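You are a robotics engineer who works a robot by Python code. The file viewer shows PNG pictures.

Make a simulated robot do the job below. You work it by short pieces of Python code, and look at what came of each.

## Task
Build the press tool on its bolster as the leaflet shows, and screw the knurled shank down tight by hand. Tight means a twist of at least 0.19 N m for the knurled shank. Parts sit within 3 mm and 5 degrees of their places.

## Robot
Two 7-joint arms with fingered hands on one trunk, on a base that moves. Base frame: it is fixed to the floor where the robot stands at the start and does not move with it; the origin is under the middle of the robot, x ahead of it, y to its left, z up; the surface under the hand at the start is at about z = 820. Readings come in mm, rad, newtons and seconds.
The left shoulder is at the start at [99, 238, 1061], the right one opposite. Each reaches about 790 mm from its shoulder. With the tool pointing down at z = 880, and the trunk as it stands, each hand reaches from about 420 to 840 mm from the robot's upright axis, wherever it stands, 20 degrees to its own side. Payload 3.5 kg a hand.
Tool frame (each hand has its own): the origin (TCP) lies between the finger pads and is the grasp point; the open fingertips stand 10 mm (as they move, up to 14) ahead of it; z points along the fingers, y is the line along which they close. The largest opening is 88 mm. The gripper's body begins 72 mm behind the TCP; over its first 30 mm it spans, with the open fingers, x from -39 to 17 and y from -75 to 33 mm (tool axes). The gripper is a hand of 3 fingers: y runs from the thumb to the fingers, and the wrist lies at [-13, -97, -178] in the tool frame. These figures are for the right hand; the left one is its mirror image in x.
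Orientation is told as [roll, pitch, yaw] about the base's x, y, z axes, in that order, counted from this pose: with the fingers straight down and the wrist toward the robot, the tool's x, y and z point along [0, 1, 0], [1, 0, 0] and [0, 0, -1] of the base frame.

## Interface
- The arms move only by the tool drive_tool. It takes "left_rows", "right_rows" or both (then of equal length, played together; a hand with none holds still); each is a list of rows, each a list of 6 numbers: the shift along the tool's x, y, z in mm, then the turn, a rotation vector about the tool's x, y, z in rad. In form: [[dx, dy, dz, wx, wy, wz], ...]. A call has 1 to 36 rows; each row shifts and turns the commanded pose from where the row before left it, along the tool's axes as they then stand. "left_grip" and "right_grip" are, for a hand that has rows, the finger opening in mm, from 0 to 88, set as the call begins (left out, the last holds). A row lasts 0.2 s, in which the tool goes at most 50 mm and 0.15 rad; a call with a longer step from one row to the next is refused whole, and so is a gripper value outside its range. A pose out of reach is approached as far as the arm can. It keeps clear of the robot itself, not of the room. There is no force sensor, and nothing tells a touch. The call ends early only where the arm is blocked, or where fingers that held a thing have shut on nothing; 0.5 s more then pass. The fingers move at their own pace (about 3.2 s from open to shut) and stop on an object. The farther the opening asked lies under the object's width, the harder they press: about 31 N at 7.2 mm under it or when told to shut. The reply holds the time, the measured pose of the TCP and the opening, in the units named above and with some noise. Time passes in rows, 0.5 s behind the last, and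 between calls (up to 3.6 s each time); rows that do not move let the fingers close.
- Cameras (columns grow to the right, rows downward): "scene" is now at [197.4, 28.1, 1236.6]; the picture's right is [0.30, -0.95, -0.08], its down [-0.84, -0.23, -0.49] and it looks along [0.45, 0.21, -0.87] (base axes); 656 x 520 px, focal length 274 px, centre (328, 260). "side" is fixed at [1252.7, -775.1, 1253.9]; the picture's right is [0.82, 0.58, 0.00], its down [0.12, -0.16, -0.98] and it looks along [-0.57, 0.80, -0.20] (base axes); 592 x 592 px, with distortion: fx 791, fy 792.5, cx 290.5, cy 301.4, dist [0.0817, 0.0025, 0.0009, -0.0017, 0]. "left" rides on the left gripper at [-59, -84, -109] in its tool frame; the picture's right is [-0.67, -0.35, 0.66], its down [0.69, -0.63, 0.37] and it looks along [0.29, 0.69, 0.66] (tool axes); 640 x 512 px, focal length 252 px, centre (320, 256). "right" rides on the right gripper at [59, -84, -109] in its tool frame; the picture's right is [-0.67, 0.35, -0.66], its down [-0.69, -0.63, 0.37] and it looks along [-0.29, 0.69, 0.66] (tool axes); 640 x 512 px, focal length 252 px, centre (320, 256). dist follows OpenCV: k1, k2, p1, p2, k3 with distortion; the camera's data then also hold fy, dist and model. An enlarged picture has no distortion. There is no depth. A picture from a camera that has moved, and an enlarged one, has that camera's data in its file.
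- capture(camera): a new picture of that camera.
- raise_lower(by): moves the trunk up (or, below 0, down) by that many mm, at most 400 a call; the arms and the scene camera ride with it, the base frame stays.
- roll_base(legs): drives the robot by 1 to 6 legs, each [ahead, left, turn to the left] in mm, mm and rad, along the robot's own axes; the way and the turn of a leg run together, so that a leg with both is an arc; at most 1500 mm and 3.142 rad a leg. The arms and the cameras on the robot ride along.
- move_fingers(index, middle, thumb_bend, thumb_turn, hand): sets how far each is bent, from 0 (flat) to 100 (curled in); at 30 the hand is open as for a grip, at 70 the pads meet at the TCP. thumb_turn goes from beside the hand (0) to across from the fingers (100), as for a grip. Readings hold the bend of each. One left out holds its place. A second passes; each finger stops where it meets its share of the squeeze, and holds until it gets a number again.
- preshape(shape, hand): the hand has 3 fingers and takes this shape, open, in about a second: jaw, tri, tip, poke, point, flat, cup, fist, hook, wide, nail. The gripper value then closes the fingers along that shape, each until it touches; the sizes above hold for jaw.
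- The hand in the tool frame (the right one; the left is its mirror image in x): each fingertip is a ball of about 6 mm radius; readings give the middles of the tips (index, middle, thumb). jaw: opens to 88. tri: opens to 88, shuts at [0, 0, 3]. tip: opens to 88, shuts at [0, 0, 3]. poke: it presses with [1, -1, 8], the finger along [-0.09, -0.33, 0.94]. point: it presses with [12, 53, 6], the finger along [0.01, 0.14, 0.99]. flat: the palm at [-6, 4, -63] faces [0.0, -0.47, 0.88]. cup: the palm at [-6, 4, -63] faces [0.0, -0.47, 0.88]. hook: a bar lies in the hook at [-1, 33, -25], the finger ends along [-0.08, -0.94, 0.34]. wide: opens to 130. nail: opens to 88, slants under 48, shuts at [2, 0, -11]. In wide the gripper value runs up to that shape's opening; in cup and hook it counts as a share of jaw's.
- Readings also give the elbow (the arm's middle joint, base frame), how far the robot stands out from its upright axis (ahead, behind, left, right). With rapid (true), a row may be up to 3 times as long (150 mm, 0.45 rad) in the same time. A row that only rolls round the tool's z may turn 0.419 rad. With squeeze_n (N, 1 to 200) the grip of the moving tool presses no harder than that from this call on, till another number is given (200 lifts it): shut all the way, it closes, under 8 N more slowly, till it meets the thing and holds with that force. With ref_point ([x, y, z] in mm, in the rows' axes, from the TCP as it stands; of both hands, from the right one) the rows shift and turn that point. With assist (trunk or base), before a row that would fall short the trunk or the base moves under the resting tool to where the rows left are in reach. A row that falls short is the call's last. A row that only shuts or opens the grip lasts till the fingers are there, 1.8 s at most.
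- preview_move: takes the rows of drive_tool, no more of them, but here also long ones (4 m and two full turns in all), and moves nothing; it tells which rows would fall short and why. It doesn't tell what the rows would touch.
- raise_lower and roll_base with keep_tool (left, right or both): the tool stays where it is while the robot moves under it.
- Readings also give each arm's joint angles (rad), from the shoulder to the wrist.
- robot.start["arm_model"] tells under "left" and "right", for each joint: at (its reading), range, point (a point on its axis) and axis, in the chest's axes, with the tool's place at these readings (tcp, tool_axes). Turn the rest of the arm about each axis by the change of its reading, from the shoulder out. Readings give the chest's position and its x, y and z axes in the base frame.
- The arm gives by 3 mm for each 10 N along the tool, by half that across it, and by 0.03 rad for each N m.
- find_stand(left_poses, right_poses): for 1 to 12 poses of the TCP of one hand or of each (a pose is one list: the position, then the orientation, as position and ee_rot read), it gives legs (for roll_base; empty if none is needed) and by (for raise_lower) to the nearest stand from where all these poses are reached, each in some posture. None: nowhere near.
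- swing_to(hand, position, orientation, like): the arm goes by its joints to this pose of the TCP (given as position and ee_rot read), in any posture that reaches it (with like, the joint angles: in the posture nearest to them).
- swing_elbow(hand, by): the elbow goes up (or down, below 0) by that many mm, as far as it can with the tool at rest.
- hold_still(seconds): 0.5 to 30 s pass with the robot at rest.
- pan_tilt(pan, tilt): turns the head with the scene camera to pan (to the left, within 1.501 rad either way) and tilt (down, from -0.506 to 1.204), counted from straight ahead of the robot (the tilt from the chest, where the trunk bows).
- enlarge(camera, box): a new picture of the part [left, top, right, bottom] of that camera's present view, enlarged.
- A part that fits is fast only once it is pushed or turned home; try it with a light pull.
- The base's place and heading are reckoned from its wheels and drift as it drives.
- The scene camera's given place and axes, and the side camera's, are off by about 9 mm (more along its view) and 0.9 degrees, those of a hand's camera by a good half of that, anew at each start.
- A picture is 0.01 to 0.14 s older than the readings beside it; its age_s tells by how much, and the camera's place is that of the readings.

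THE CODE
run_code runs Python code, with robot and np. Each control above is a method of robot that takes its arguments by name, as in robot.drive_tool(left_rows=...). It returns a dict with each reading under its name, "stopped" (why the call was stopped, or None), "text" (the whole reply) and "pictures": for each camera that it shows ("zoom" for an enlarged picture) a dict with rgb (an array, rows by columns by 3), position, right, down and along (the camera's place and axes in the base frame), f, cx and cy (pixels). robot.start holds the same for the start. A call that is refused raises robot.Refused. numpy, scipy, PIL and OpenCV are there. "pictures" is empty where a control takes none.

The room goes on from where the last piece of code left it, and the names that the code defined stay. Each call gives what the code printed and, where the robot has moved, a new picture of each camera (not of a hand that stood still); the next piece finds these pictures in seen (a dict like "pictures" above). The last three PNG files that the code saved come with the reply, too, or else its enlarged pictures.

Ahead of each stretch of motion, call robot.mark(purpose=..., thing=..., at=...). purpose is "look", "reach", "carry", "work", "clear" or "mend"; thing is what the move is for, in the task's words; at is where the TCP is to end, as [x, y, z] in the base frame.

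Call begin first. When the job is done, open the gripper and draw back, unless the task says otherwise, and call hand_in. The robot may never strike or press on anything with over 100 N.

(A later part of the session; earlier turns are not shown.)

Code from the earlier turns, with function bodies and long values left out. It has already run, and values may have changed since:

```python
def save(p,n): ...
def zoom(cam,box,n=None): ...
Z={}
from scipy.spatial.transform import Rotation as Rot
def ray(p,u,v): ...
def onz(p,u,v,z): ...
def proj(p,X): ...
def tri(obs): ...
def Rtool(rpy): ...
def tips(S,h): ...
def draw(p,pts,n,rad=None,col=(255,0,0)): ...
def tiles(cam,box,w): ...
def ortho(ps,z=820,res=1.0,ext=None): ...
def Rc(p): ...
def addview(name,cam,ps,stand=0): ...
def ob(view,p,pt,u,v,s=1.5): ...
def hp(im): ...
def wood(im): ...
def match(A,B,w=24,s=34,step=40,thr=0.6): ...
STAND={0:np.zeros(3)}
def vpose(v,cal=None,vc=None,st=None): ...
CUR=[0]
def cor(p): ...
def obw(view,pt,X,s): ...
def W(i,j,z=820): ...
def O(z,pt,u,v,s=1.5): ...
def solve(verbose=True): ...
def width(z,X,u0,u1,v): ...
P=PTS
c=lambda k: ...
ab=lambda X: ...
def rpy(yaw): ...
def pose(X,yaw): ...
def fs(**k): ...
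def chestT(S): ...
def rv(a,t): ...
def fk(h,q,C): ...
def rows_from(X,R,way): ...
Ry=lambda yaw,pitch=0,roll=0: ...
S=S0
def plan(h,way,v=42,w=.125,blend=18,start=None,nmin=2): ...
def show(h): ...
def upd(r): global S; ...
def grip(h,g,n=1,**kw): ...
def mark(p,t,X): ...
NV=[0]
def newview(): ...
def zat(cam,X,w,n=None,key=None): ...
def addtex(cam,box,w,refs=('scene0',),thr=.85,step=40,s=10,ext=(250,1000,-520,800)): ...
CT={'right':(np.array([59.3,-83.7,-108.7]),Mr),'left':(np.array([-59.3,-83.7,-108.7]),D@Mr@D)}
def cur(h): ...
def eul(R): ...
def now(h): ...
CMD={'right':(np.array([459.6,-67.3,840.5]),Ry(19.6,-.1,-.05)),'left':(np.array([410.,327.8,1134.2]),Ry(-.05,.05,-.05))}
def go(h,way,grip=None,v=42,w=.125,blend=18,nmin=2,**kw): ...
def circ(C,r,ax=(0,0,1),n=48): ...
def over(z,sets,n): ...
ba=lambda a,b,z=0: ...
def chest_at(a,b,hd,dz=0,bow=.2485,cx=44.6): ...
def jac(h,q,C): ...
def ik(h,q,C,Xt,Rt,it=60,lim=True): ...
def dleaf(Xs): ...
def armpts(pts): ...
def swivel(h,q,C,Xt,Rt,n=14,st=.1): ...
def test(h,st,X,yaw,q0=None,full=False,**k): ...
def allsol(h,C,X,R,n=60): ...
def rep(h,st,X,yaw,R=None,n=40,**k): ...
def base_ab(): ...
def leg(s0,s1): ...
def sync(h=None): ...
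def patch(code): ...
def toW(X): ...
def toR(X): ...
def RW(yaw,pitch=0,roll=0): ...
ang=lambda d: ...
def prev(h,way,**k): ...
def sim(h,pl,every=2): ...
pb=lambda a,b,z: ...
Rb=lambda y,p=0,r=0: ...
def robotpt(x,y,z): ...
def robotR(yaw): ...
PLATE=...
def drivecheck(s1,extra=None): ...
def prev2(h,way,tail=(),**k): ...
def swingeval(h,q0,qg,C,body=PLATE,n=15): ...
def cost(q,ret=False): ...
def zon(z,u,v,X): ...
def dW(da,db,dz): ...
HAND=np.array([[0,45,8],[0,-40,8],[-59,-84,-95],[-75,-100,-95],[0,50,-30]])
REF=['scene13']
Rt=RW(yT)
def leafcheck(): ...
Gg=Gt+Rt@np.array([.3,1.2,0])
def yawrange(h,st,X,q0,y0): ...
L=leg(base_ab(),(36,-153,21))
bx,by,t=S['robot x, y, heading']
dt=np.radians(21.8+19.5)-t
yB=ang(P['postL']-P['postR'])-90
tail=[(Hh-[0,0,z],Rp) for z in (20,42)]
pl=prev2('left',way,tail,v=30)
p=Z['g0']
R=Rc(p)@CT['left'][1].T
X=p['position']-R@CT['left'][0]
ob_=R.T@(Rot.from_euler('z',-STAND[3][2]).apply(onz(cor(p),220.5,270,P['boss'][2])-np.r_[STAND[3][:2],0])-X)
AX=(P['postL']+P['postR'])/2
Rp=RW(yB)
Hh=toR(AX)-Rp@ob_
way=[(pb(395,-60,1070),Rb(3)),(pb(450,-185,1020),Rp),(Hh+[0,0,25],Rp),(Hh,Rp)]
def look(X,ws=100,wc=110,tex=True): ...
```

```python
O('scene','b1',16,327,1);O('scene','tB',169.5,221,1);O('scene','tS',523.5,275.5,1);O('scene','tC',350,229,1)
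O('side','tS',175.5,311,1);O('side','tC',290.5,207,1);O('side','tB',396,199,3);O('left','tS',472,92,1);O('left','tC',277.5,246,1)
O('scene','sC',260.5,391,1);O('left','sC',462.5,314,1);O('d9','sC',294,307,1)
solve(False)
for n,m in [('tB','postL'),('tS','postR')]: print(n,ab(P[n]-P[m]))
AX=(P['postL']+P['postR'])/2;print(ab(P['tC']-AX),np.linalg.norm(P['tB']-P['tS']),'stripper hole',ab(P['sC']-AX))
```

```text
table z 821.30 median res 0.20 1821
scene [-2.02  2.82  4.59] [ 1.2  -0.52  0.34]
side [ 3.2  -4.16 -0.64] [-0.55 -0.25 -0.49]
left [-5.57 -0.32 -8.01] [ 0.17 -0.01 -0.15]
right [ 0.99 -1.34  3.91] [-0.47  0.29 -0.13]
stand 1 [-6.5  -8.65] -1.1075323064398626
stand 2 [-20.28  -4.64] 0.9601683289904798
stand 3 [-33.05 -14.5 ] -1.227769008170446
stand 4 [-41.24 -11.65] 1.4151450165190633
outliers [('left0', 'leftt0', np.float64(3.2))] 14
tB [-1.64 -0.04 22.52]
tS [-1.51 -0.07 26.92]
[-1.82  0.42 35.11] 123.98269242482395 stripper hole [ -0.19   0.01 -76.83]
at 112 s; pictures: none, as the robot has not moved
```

```python
H1=CMD['left'][0]+dW(1.4,.1,0);R1=Rot.from_rotvec(dW(np.radians(1.7),0,0)).as_matrix()@Rp
go('left',[(H1-[0,0,4],R1),(H1-[0,0,28],R1)],v=6,blend=.5)
newview();zat('side',AX+[0,0,-8],100,'a.png');zoom('left',[230,180,490,410],'b.png');
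```

```text
7 rows; cmd [579.98 -18.69 952.  ] [ 1.7   0.   18.02]
stopped None t 113.9 left [578.7, -17.6, 951.9] [ 1.49 -0.11 18.11] gap 36.7 
 tips [[-5.8, 27.8, 4.7], [8.0, 29.5, 3.7], [-0.4, -30.1, 2.4]] bend [49.0, 49.0, 55.0, 100.0] 
 q [2.044, 0.133, -1.239, 1.573, 1.679, -1.89, 2.11] elbow [347.5, 214.7, 1132.2] chest [162.9, -89.5, 1066.5] base [124.8, -115.2, 0.683]
at 114 s; pictures: scene, left, side, a.png, b.png
```

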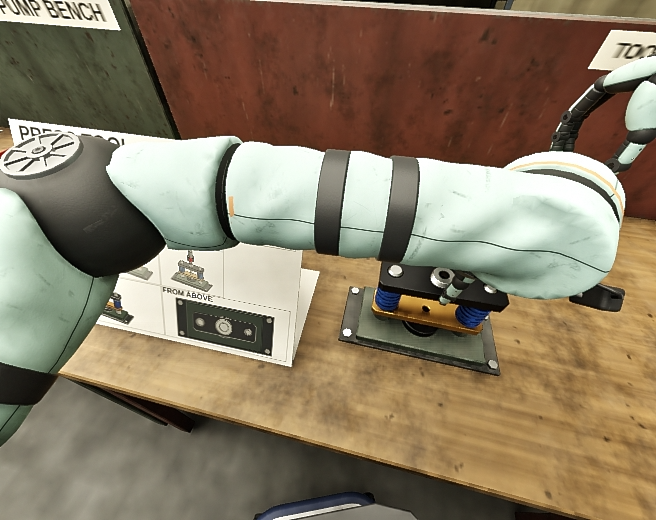

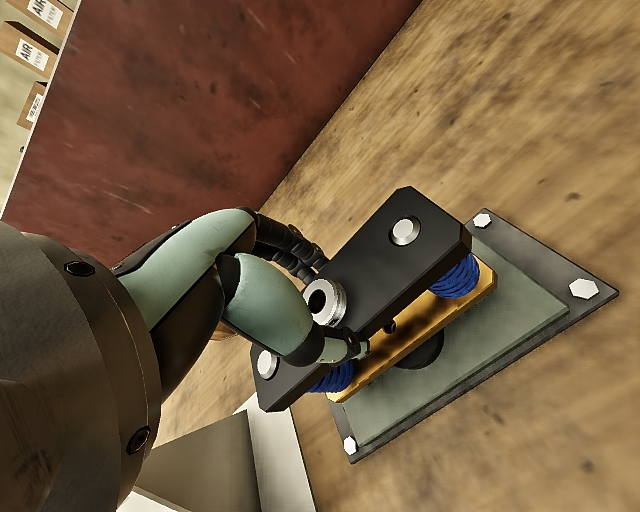

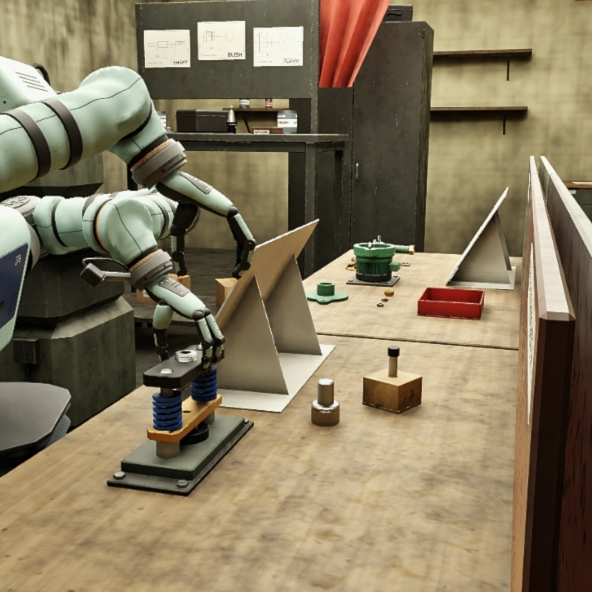

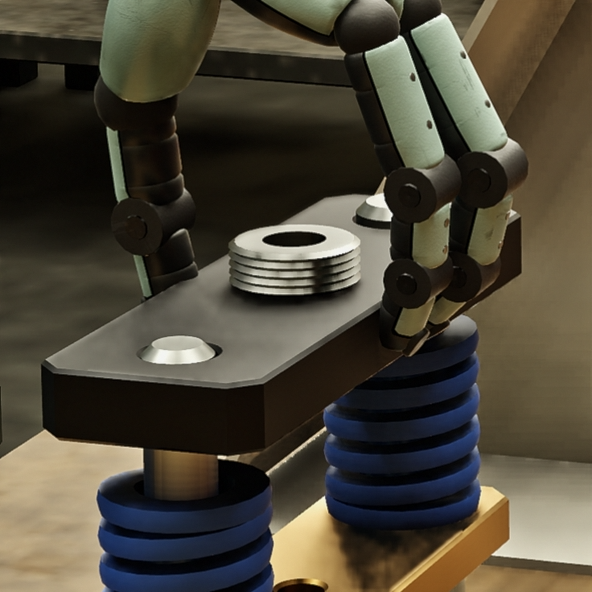

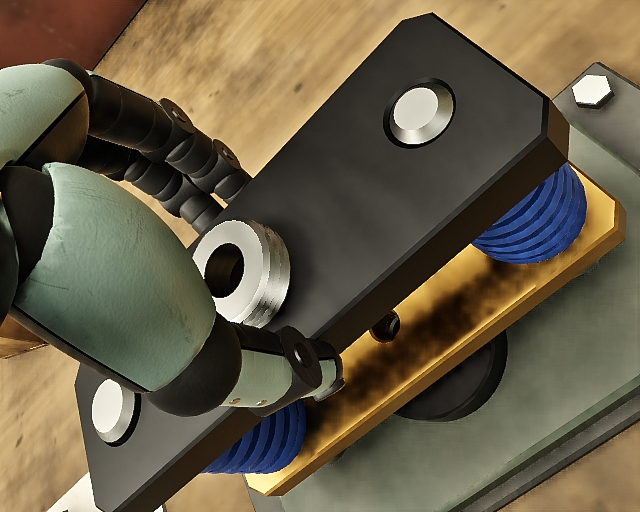

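```python
print(zon('side',295,239,AX))
H2=CMD['left'][0]+dW(-.5,-.4,-13.5)
go('left',[(H2,R1)],v=6)
newview();zat('side',AX+[0,0,-20],100,'a.png');zoom('left',[230,180,490,410],'b.png');
wayL=[(H2+[0,0,55],Rp),(pb(410,-130,1050),Rp),(robotpt(440,260,1130),robotR(-12))]
pl=prev2('left',wayL,blend=12);sim('left',pl,3);print([int(dleaf(toW(X+HAND@R.T)).min()) for X,R in pl])
HR=HAND*[-1,1,1]
for yw in (28,35):
    Ru=Rb(yw);Gu=toR(P['punch'])-Ru@np.array([-1.5,0,0])
    wayU=[(pb(700,-40,1020),Ru),(Gu+[0,0,60],Ru),(Gu+[0,0,18],Ru)];tl=[(Gu-[0,0,6],Ru),(Gu+[0,0,30],Ru),(Gu+[0,0,60],Ru)]
    pl=prev2('right',wayU,tl);sim('right',pl+tl,2);print([int(dleaf(toW(X+HR@R.T)).min()) for X,R in pl])
```

```text
966.0545019003503
5 rows; cmd [579.63 -19.23 938.5 ] [ 1.7   0.   18.02]
stopped None t 115.0 left [579.0, -17.8, 940.7] [ 1.49 -0.11 18.11] gap 36.6 
 tips [[-5.8, 27.8, 4.7], [8.0, 29.5, 3.7], [-0.4, -30.1, 2.4]] bend [49.0, 49.0, 55.0, 100.0] 
 q [2.025, 0.124, -1.26, 1.581, 1.651, -1.878, 2.121] elbow [346.2, 214.4, 1119.3] chest [163.3, -89.0, 1066.5] base [124.9, -115.2, 0.683]
16 every row is in reach
0 0.000 [ 2.03  0.13 -1.24  1.57  1.66 -1.88  2.1 ] el [ 357.   96. 1123.] clear 145
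3 0.000 [ 2.16  0.33 -1.15  1.81  1.92 -1.98  2.24] el [ 340.  139. 1184.] clear 205
6 0.000 [ 2.18  0.69 -1.07  2.14  2.14 -2.02  2.29] el [ 297.  231. 1217.] clear 234
9 0.000 [ 2.03  1.09 -0.91  2.28  2.26 -2.04  2.08] el [ 219.  331. 1199.] clear 256
12 0.000 [ 1.79  1.46 -0.68  2.23  2.34 -2.    1.68] el [ 118.  387. 1171.] clear 283
15 0.001 [ 1.61  1.66 -0.55  2.1   2.36 -1.92  1.37] el [  56.  395. 1164.] clear 302
[191, 191, 178, 155, 138, 115, 87, 75, 81, 90, 99, 108, 117, 126, 132, 135]
14 right hand would fall short: row 11, 12, 13, 14, 15 (row 11: the arm would meet the other arm; short by 20.0 mm and 0.0 rad; the last pose is in reach with the trunk move
0 0.001 [ 1.96  1.83 -1.13  2.13 -2.04  1.74 -2.8 ] el [ 377. -569. 1180.] clear 345
2 0.000 [ 1.93  1.62 -1.16  2.04 -2.13  1.69 -2.71] el [ 428. -528. 1180.] clear 284
4 0.000 [ 1.91  1.37 -1.21  1.88 -2.21  1.64 -2.67] el [ 474. -470. 1172.] clear 221
6 0.000 [ 1.9   1.13 -1.24  1.65 -2.26  1.57 -2.69] el [ 505. -405. 1160.] clear 171
8 0.000 [ 1.9   0.88 -1.27  1.36 -2.27  1.49 -2.74] el [ 519. -332. 1145.] clear 143
10 0.000 [ 1.92  0.58 -1.28  0.96 -2.27  1.41 -2.82] el [ 510. -244. 1128.] clear 124
12 0.000 [ 1.89  0.39 -1.28  0.68 -2.26  1.3  -2.87] el [ 493. -193. 1102.] clear 90
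14 0.000 [ 1.83  0.38 -1.28  0.7  -2.29  1.25 -2.82] el [ 496. -195. 1084.] clear 87
16 0.000 [ 1.94  0.38 -1.27  0.62 -2.23  1.35 -2.93] el [ 488. -187. 1119.] clear 100
[270, 243, 207, 171, 136, 103, 73, 53, 51, 58, 68, 79, 91, 96]
14 right hand would fall short: row 11, 12 (row 11: the arm would meet the other arm; short by 17.0 mm and 0.0 rad; the last pose is in reach with the trunk moved by -100.0 
0 0.001 [ 1.96  1.84 -1.13  2.13 -2.03  1.73 -2.8 ] el [ 376. -569. 1180.] clear 345
2 0.000 [ 1.93  1.63 -1.16  2.04 -2.1   1.67 -2.74] el [ 426. -529. 1179.] clear 286
4 0.000 [ 1.9   1.39 -1.2   1.88 -2.16  1.59 -2.73] el [ 473. -474. 1171.] clear 224
6 0.000 [ 1.89  1.15 -1.23  1.64 -2.19  1.5  -2.79] el [ 504. -410. 1158.] clear 176
8 0.000 [ 1.89  0.9  -1.26  1.35 -2.19  1.42 -2.86] el [ 520. -337. 1142.] clear 150
10 0.000 [ 1.91  0.6  -1.27  0.95 -2.19  1.35 -2.94] el [ 512. -250. 1127.] clear 132
12 0.000 [ 1.89  0.42 -1.32  0.68 -2.12  1.23 -2.99] el [ 496. -200. 1105.] clear 100
14 0.000 [ 1.84  0.41 -1.32  0.7  -2.14  1.17 -2.94] el [ 499. -202. 1087.] clear 96
16 0.025 [ 1.99  0.42 -1.45  0.63 -1.94  1.22 -3.  ] el [ 489. -193. 1131.] clear 111
[270, 245, 210, 177, 144, 112, 83, 60, 50, 57, 67, 78, 89, 94]
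at 115 s; pictures: scene, left, side, a.png, b.png
```

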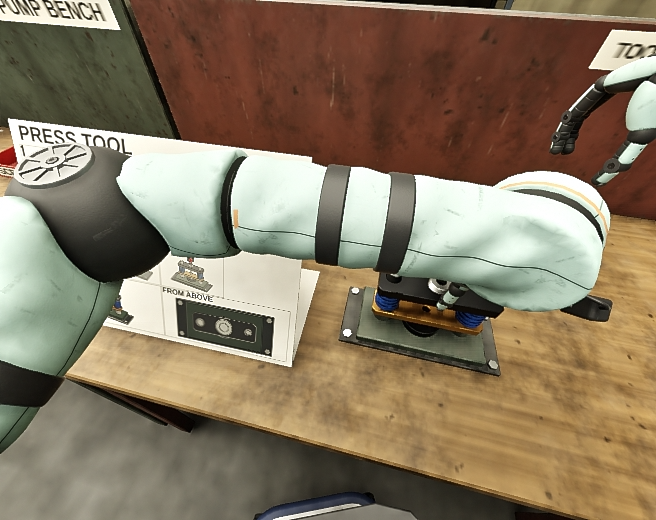

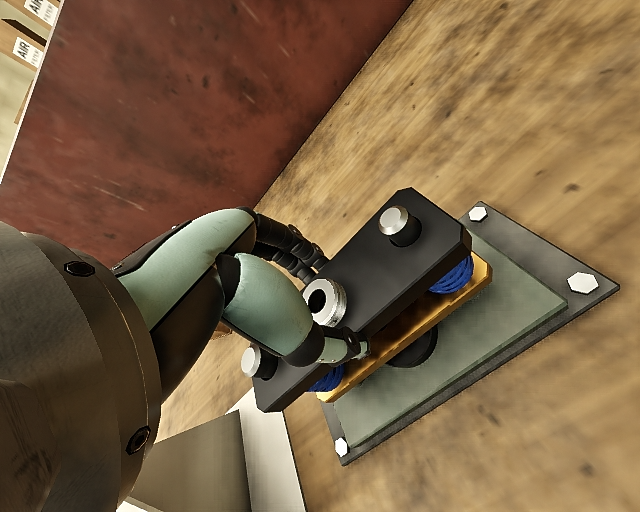

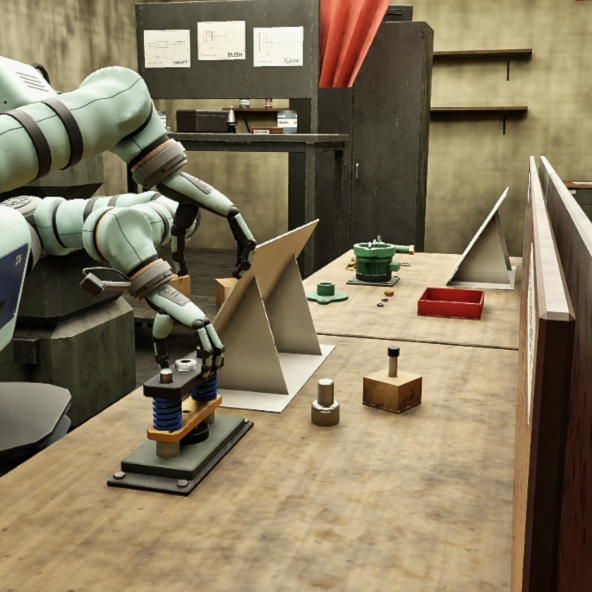

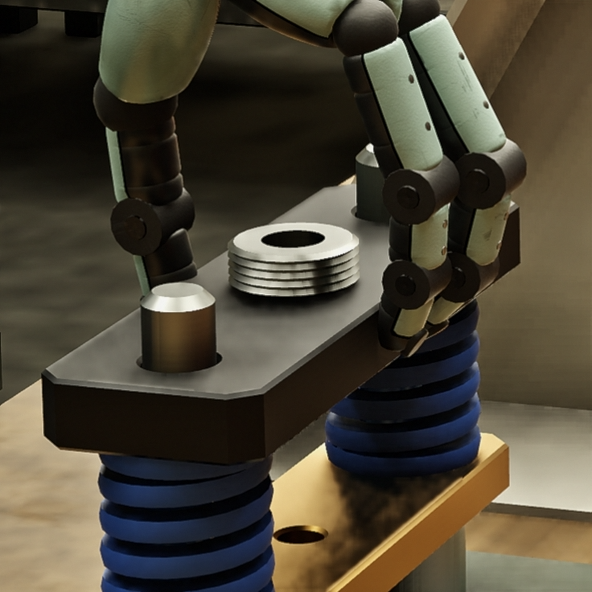

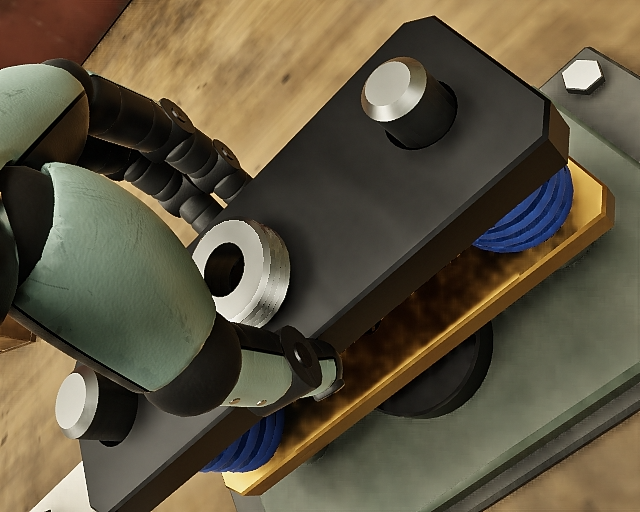

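```python
wayL=[(H2+[0,0,55],Rp),(pb(400,-130,1050),Rb(-3)),(robotpt(430,200,1120),robotR(-32))]
pl=prev2('left',wayL,blend=12);cl=[int(dleaf(toW(X+HAND@R.T)).min()) for X,R in pl];print(cl);assert min(cl)>60
mark('clear','top plate',wayL[-1][0])
grip('left',64)
go('left',wayL,blend=12)
Ru=Rb(30);Gu=toR(P['punch'])-Ru@np.array([-1.7,0,0])
wayU=[(pb(735,-70,1010),Ru),(Gu+[0,0,55],Ru),(Gu+[0,0,18],Ru)];tl=[(Gu-[0,0,6],Ru),(Gu+[0,0,30],Ru),(Gu+[0,0,58],Ru)]
pl=prev2('right',wayU,tl);sim('right',pl+tl,2);print([int(dleaf(toW(X+HR@R.T)).min()) for X,R in pl])
look(AX-[0,0,20],wc=170);addtex('left',[330,0,640,256],160,refs=('scene13',),s=10,step=50);zat('left',AX-[0,0,20],110,'b.png');
```

```text
15 every row is in reach
[191, 191, 180, 160, 145, 130, 103, 85, 82, 90, 97, 104, 112, 117, 119]
stopped None t 116.5 left [578.5, -18.4, 940.3] [ 1.49 -0.23 18.11] gap 62.6 
 tips [[-4.8, 38.2, 2.4], [10.2, 38.6, 2.9], [0.1, -39.6, 1.7]] bend [41.0, 40.0, 42.0, 99.0] 
 q [2.023, 0.122, -1.26, 1.578, 1.649, -1.876, 2.119] elbow [346.2, 214.4, 1119.3] chest [161.6, -89.4, 1067.3] base [124.8, -115.2, 0.683]
15 rows; cmd [ 332.22  311.32 1120.  ] [0.   0.   7.13]
stopped None t 120.6 left [330.2, 313.0, 1119.4] [-0.23 -0.34  6.88] gap 62.6 
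 tips [[-4.8, 38.2, 2.4], [8.5, 38.2, 3.1], [0.1, -39.6, 1.7]] bend [41.0, 41.0, 42.0, 99.0] 
 q [1.529, 1.431, -0.382, 2.124, 2.414, -1.963, 1.246] elbow [25.0, 423.7, 1135.4] chest [160.1, -86.9, 1065.9] base [124.8, -115.2, 0.683]
14 every row is in reach
0 0.000 [ 1.95  1.84 -1.13  2.12 -2.03  1.72 -2.81] el [ 372. -567. 1180.] clear 345
2 0.000 [ 1.91  1.63 -1.18  2.   -2.1   1.64 -2.75] el [ 423. -528. 1178.] clear 289
4 0.000 [ 1.88  1.39 -1.22  1.81 -2.16  1.55 -2.75] el [ 470. -473. 1167.] clear 235
6 0.000 [ 1.85  1.15 -1.25  1.54 -2.18  1.46 -2.82] el [ 503. -409. 1150.] clear 200
8 0.000 [ 1.87  0.9  -1.27  1.26 -2.2   1.4  -2.86] el [ 518. -335. 1137.] clear 170
10 0.000 [ 1.9   0.61 -1.29  0.95 -2.22  1.36 -2.87] el [ 510. -249. 1126.] clear 132
12 0.000 [ 1.89  0.41 -1.29  0.68 -2.21  1.28 -2.9 ] el [ 493. -195. 1103.] clear 93
14 0.000 [ 1.83  0.4  -1.29  0.7  -2.24  1.22 -2.85] el [ 495. -196. 1085.] clear 88
16 0.000 [ 1.94  0.4  -1.28  0.63 -2.19  1.32 -2.96] el [ 488. -189. 1119.] clear 101
[270, 244, 209, 176, 145, 119, 99, 87, 76, 76, 77, 81, 90, 95]
scene36 scene32 12 [0.17 0.08]
table z 821.30 median res 0.20 1845
scene [-2.02  2.83  4.61] [ 1.21 -0.52  0.34]
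side [ 3.22 -4.16 -0.64] [-0.55 -0.25 -0.49]
left [-5.57 -0.32 -8.02] [ 0.17 -0.01 -0.15]
right [ 0.99 -1.34  3.91] [-0.47  0.29 -0.13]
stand 1 [-6.5  -8.65] -1.1074808252435102
stand 2 [-20.28  -4.63] 0.9600103398376216
stand 3 [-33.04 -14.5 ] -1.2277359656162272
stand 4 [-41.21 -11.62] 1.4156021519476216
outliers [('left0', 'leftt0', np.float64(3.2))] 14
left36 scene13 22 [2.11 0.53]
at 121 s; pictures: scene, left, side, a.png, c.png, b.png
```

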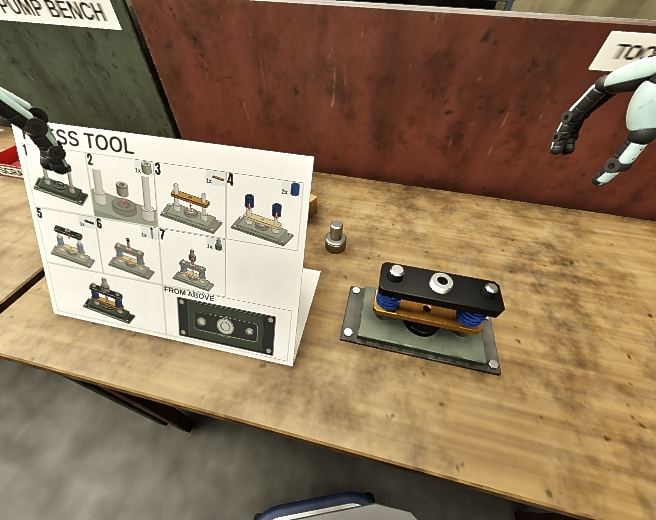

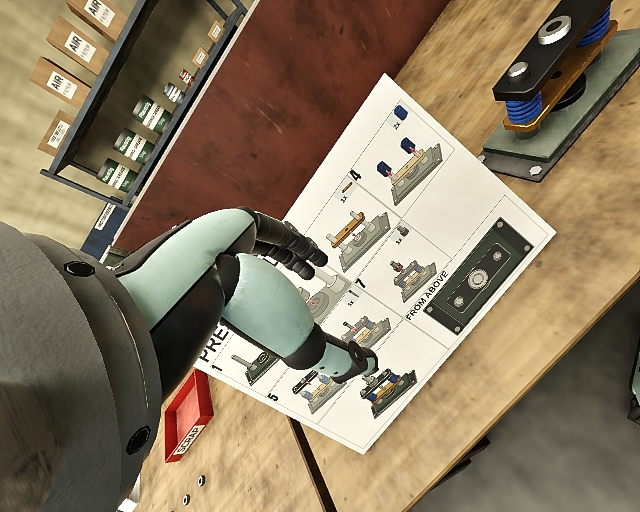

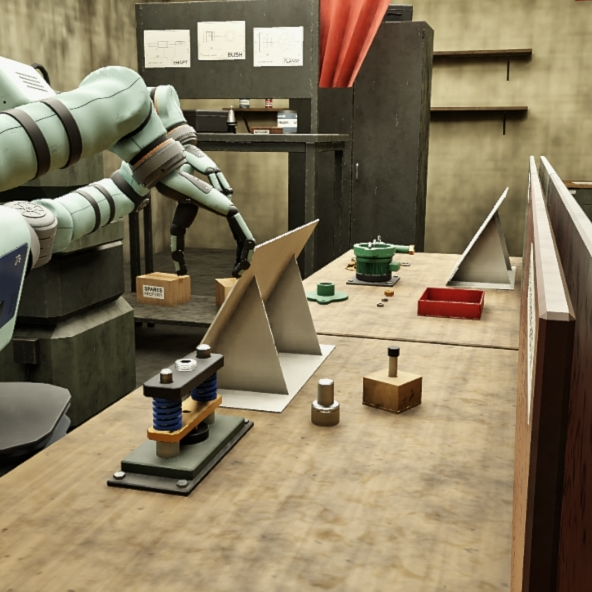

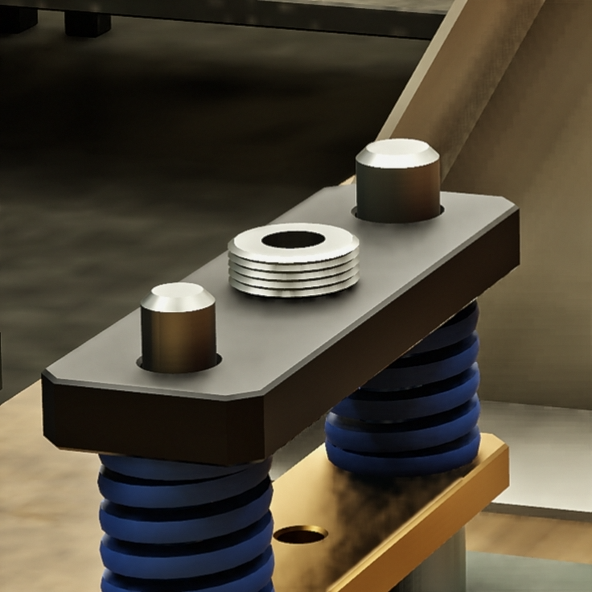

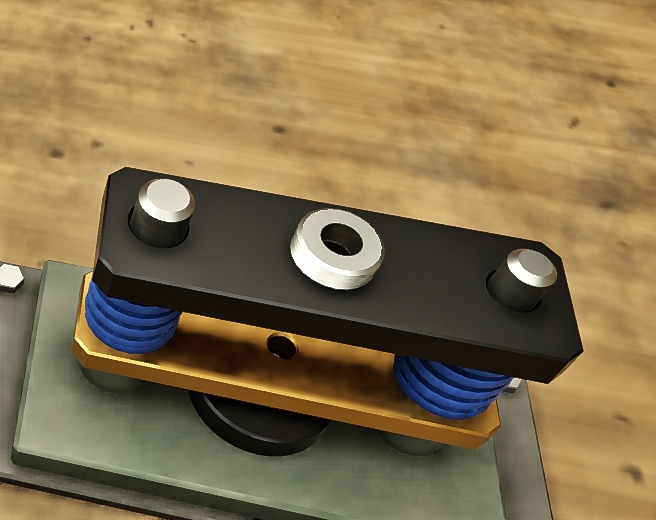

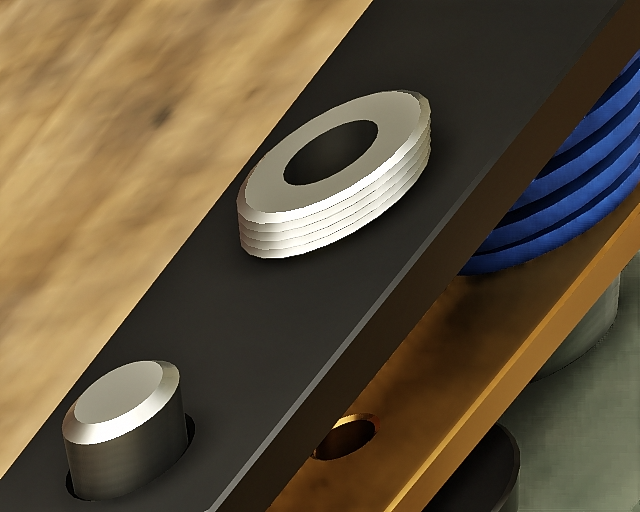

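```python
O('side','BOSS',293.5,239.5,1);O('scene','BOSS',342,238.5,1);O('left','BOSS',331,152.5,2);O('scene','postL',166,193,1);O('scene','postR',535.5,263,1);O('left','postL',118,392,2);solve(False)
AX=(P['postL']+P['postR'])/2;print(P['BOSS'],ab(P['BOSS']-AX),zon('side',179,361.5,P['postR']),zon('side',398,211,P['postL']))
Gu=toR(P['punch'])-Ru@np.array([-1.7,0,0])
wayU=[(pb(735,-70,1010),Ru),(Gu+[0,0,55],Ru),(Gu+[0,0,18],Ru)]
mark('reach','punch',Gu-[0,0,6])
go('right',wayU,grip=34,v=38)
X,R,pts,_=fk('right',S['right_joint angles'],chestT(S));print(dleaf(toW(armpts(pts))).min())
newview();zat('side',P['punch']+[0,0,5],100,'a.png');zat('right',P['punch'],130,'b.png');
```

```text
table z 821.32 median res 0.20 1895
scene [-1.89  2.98  4.58] [ 1.21 -0.53  0.33]
side [ 3.4  -4.19 -0.54] [-0.55 -0.26 -0.49]
left [-5.57 -0.22 -8.03] [ 0.18 -0.02 -0.16]
right [ 0.96 -1.35  3.91] [-0.47  0.29 -0.14]
stand 1 [-6.58 -8.79] -1.1050395575960956
stand 2 [-20.25  -4.58] 0.9585780850674435
stand 3 [-33.07 -14.64] -1.2256099825226379
stand 4 [-41.15 -11.29] 1.405794206490313
outliers [('left0', 'leftt0', np.float64(3.2)), ('scene36', 'postL', np.float64(3.3))] 16
[535.9  -13.21 953.34] [-0.28  0.03 -5.82] 943.1011924685131 943.1990475000107
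16 rows; cmd [714.15 332.18 936.2 ] [ 0.    0.   48.08]
stopped None t 124.5 right [712.0, 335.1, 935.4] [-0.06  0.17 48.36] gap 32.7 
 tips [[5.6, 23.0, 4.3], [-9.6, 23.4, 2.9], [0.1, -23.3, 3.2]] bend [55.0, 55.0, 55.0, 100.0] 
 q [1.878, 0.422, -1.307, 0.733, -2.217, 1.265, -2.862] elbow [572.7, -25.7, 1100.0] chest [158.9, -85.8, 1067.0] base [124.8, -115.2, 0.683]
89.06130697054411
at 125 s; pictures: scene, right, side, a.png, b.png
```

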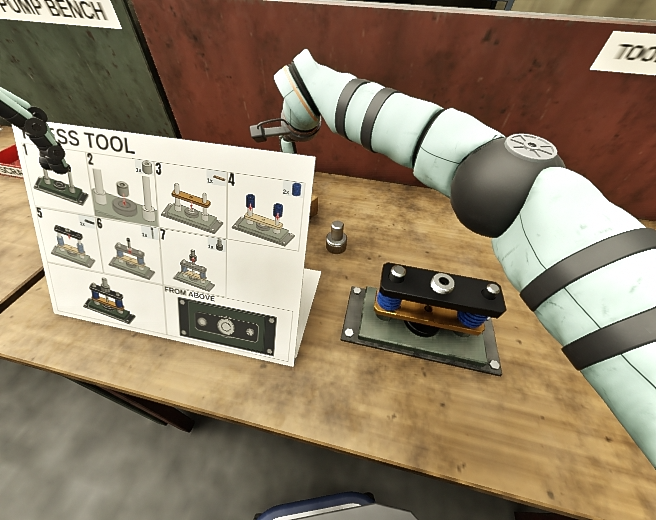

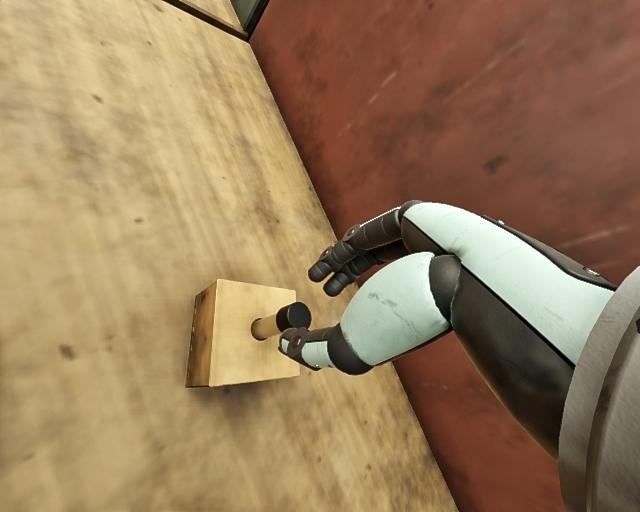

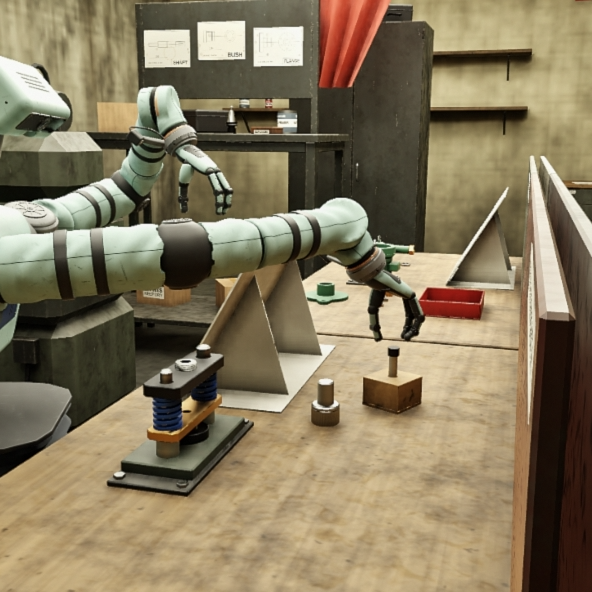

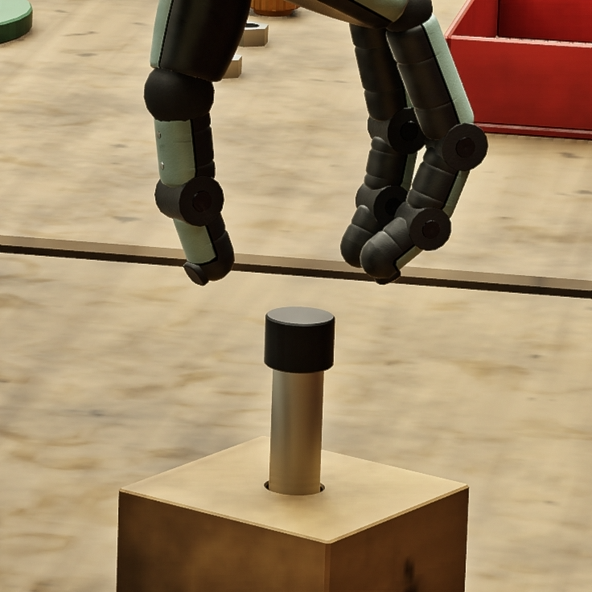

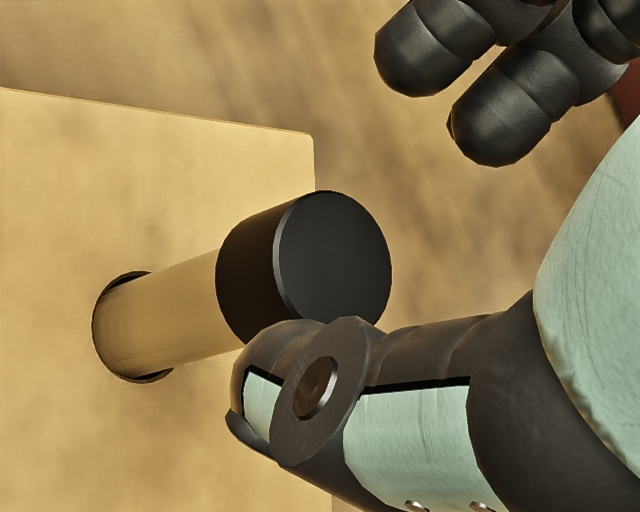

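```python
X,R=now('right');Pp,e=tri([(c('side'),300,315.5),(c('right'),336,261)]);print(Pp,e,P['punch']);print(R.T@(toR(Pp)-X),R.T@(toR(onz(c('right'),336,261,P['punch'][2]))-X))
print(Rtool(S['right_ee_rot']).T@(toR(P['punch'])-S['right_position']))
print(proj(c('side'),toW(tips(S,'right'))),proj(c('right'),toW(X+np.array(S['right_fingertips'])@R.T)))
print(zon('side',299.5,363,P['punch']))
```

```text
now right [711.7  333.16 937.41] [-0.15  0.3  48.26]
[666.86 336.38 918.79] [0.32 0.32] [665.93 337.21 918.2 ]
[-5.39  0.96 18.63] [-5.83  1.72 19.22]
[-5.23 -0.71 17.21]
[[367.05 256.09]
 [389.63 264.67]
 [216.66 265.78]] [[411.26  51.23]
 [496.62 122.32]
 [294.15 387.07]]
904.7624372798699
at 125 s; pictures: none, as the robot has not moved
```

```python
Gg=CMD['right'][0]+Ru@np.array([-3.3,.5,21.2])
go('right',[(Gg,Ru)],v=9)
X,R=now('right');newview();zat('side',P['punch']+[0,0,5],100,'a.png');zat('right',P['punch'],130,'b.png');print(R.T@(toR(P['punch'])-X))
```

```text
5 rows; cmd [716.94 330.35 915.  ] [ 0.    0.   48.08]
stopped None t 126.6 right [717.1, 329.8, 914.9] [-0.06  0.06 48.24] gap 32.7 
 tips [[5.6, 23.0, 4.3], [-9.6, 23.4, 2.9], [0.1, -23.3, 3.2]] bend [55.0, 55.0, 55.0, 100.0] 
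 q [1.838, 0.436, -1.316, 0.763, -2.227, 1.227, -2.831] elbow [579.0, -29.1, 1092.3] chest [159.2, -86.1, 1067.0] base [124.8, -115.2, 0.683]
now right [716.88 329.61 915.7 ] [-0.03  0.23 48.36]
[ 2.05  0.09 -2.5 ]
at 127 s; pictures: scene, right, side, a.png, b.png
```

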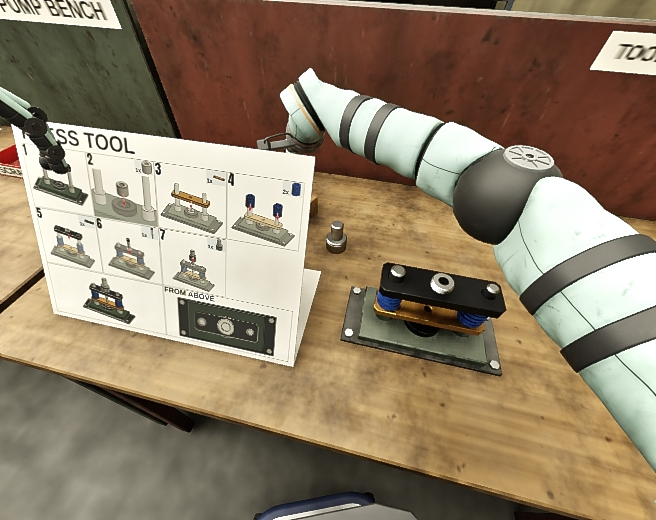

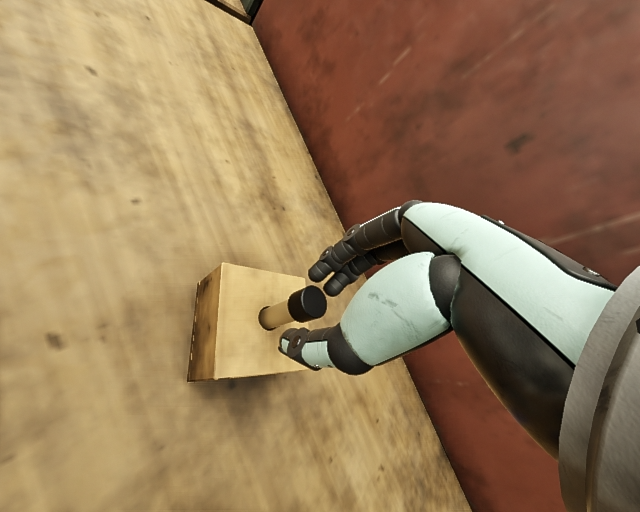

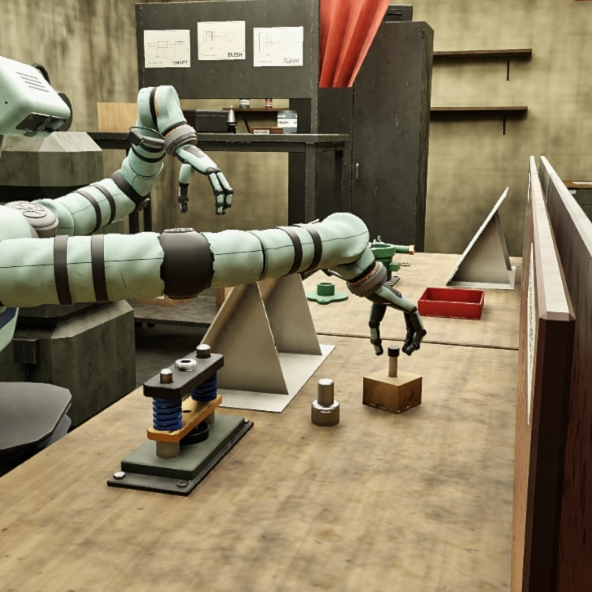

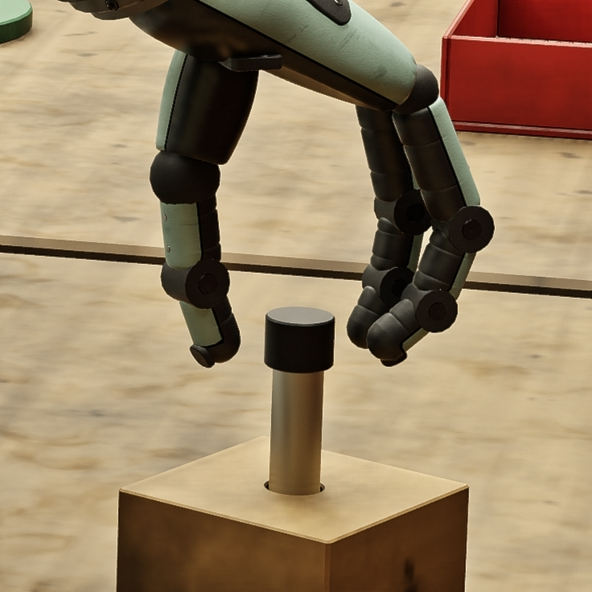

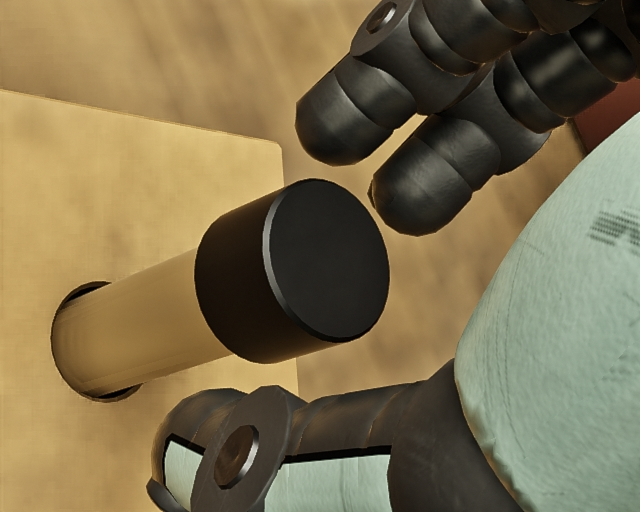

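```python
Pp,e=tri([(c('side'),300,315.5),(c('right'),329,258)]);print(Pp,e);print(R.T@(toR(Pp)-X),R.T@(toR(onz(c('right'),329,258,P['punch'][2]))-X))
print(proj(c('side'),toW(X+np.array(S['right_fingertips'])@R.T)),proj(c('right'),toW(X+np.array(S['right_fingertips'])@R.T)))
for a,b in [((367,329),(338,124)),((388,339),(415,193)),((220,340),(203,438))]:
    Q,e=tri([(c('side'),*a),(c('right'),*b)]);print(R.T@(toR(Q)-X),e)
```

```text
[666.5  337.09 918.63] [0.36 0.36]
[ 1.54  0.37 -2.93] [ 1.13  1.15 -2.5 ]
[[371.44 331.77]
 [394.14 341.27]
 [220.77 342.33]] [[332.56 120.23]
 [417.92 191.32]
 [215.45 456.07]]
[ 5.34 21.75  3.16] [0.29 0.29]
[-8.82 22.02  2.28] [0.16 0.16]
[  2.35 -22.67   3.18] [0.02 0.02]
at 127 s; pictures: none, as the robot has not moved
```

```python
rows=[[1.3,0,.2,0,0,0],[1.1,0,.2,0,0,0]]+[[0]*6]*4
upd(robot.drive_tool(right_rows=rows,right_grip=0,squeeze_n=11));Gg=Gg+Ru@np.array([2.4,0,.4]);CMD['right']=(Gg,Ru);show('right')
X,R=now('right');newview();zat('side',P['punch']+[0,0,5],100,'a.png');zat('right',P['punch'],130,'b.png');print(R.T@(toR(P['punch'])-X))
```

```text
stopped None t 128.2 right [714.3, 332.4, 914.0] [-0.06  0.06 48.24] gap 8.3 
 tips [[5.3, 7.8, 4.1], [-10.2, 12.8, 4.5], [-0.2, -11.1, 3.4]] bend [67.0, 63.0, 65.0, 100.0] 
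 q [1.84, 0.429, -1.318, 0.759, -2.227, 1.229, -2.827] elbow [578.0, -30.7, 1089.8] chest [159.0, -86.0, 1067.0] base [124.8, -115.2, 0.683]
now right [714.46 330.27 916.79] [-0.11  0.16 48.18]
[-0.2   1.21 -1.41]
at 128 s; pictures: scene, right, side, a.png, b.png
```

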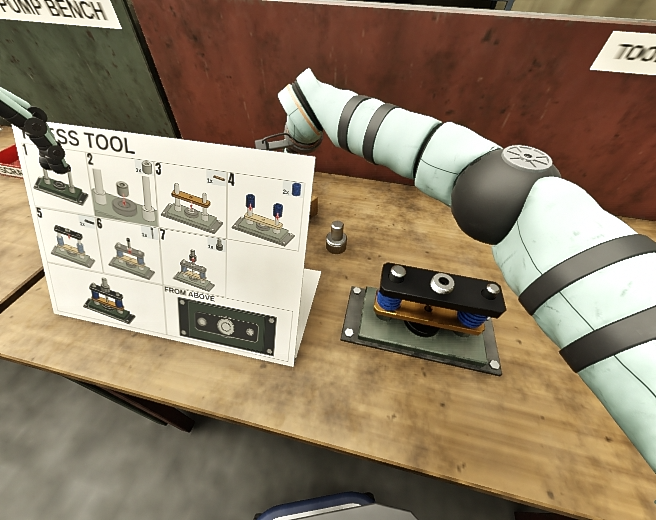

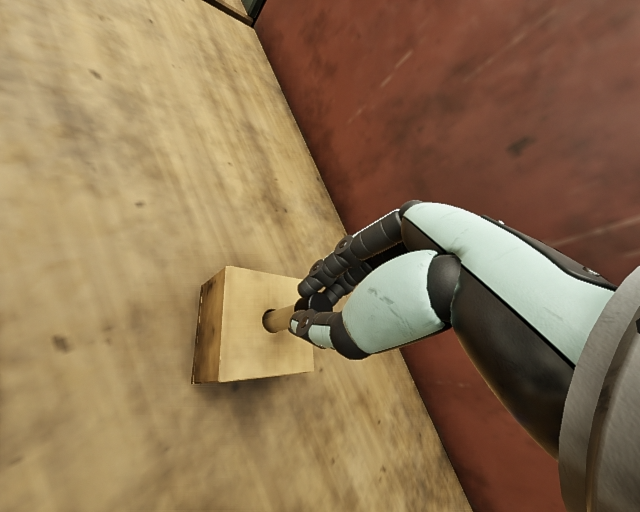

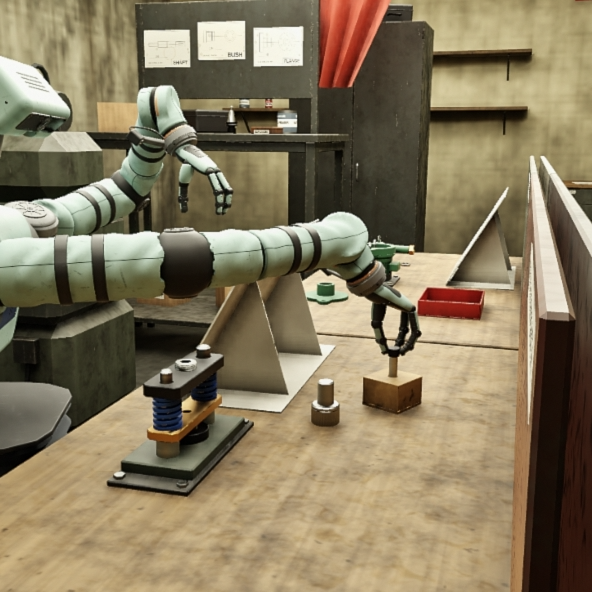

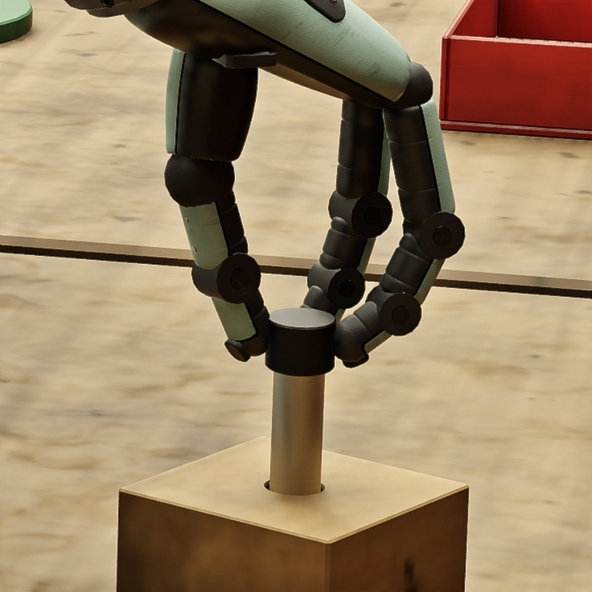

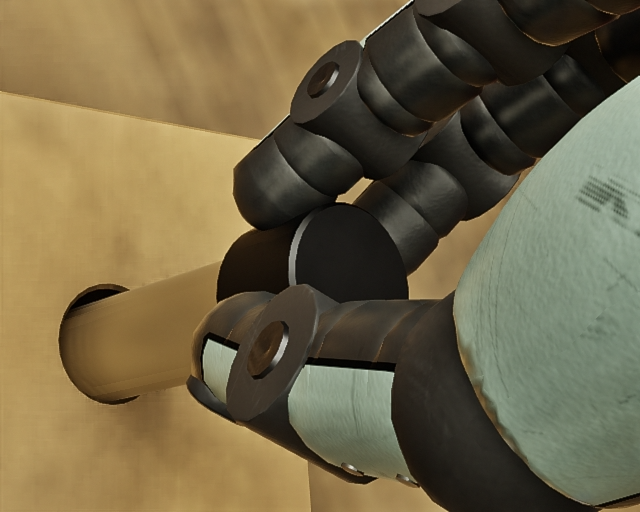

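```python
mark('carry','punch',[536,-13,964])
pl=prev2('right',[(Gg+[0,0,58],Ru)],v=14)
go('right',[(Gg+[0,0,58],Ru)],v=14)
X,R=now('right');newview();zat('side',P['punch']+[0,0,5],100,'a.png');zat('right',P['punch']+[0,0,20],170,'b.png');
```

```text
7 every row is in reach
7 rows; cmd [715.15 331.95 972.6 ] [ 0.    0.   48.08]
stopped stopped in row 7 (right hand): the held thing left the tool; the commanded pose is now the measured one t 130.1 right [713.9, 331.4, 972.4] [-0.06  0.17 48.36] gap 0.1 
 tips [[5.9, 3.2, 4.1], [-8.7, 3.5, 2.8], [-1.4, -5.4, 3.1]] bend [70.0, 70.0, 70.0, 100.0] 
 q [1.943, 0.431, -1.316, 0.696, -2.171, 1.314, -2.925] elbow [570.4, -23.6, 1124.2] chest [159.0, -85.9, 1067.0] base [124.8, -115.2, 0.683]
now right [715.2  332.6  972.97] [-0.13  0.11 48.29]
at 130 s; pictures: scene, right, side, a.png, b.png
```

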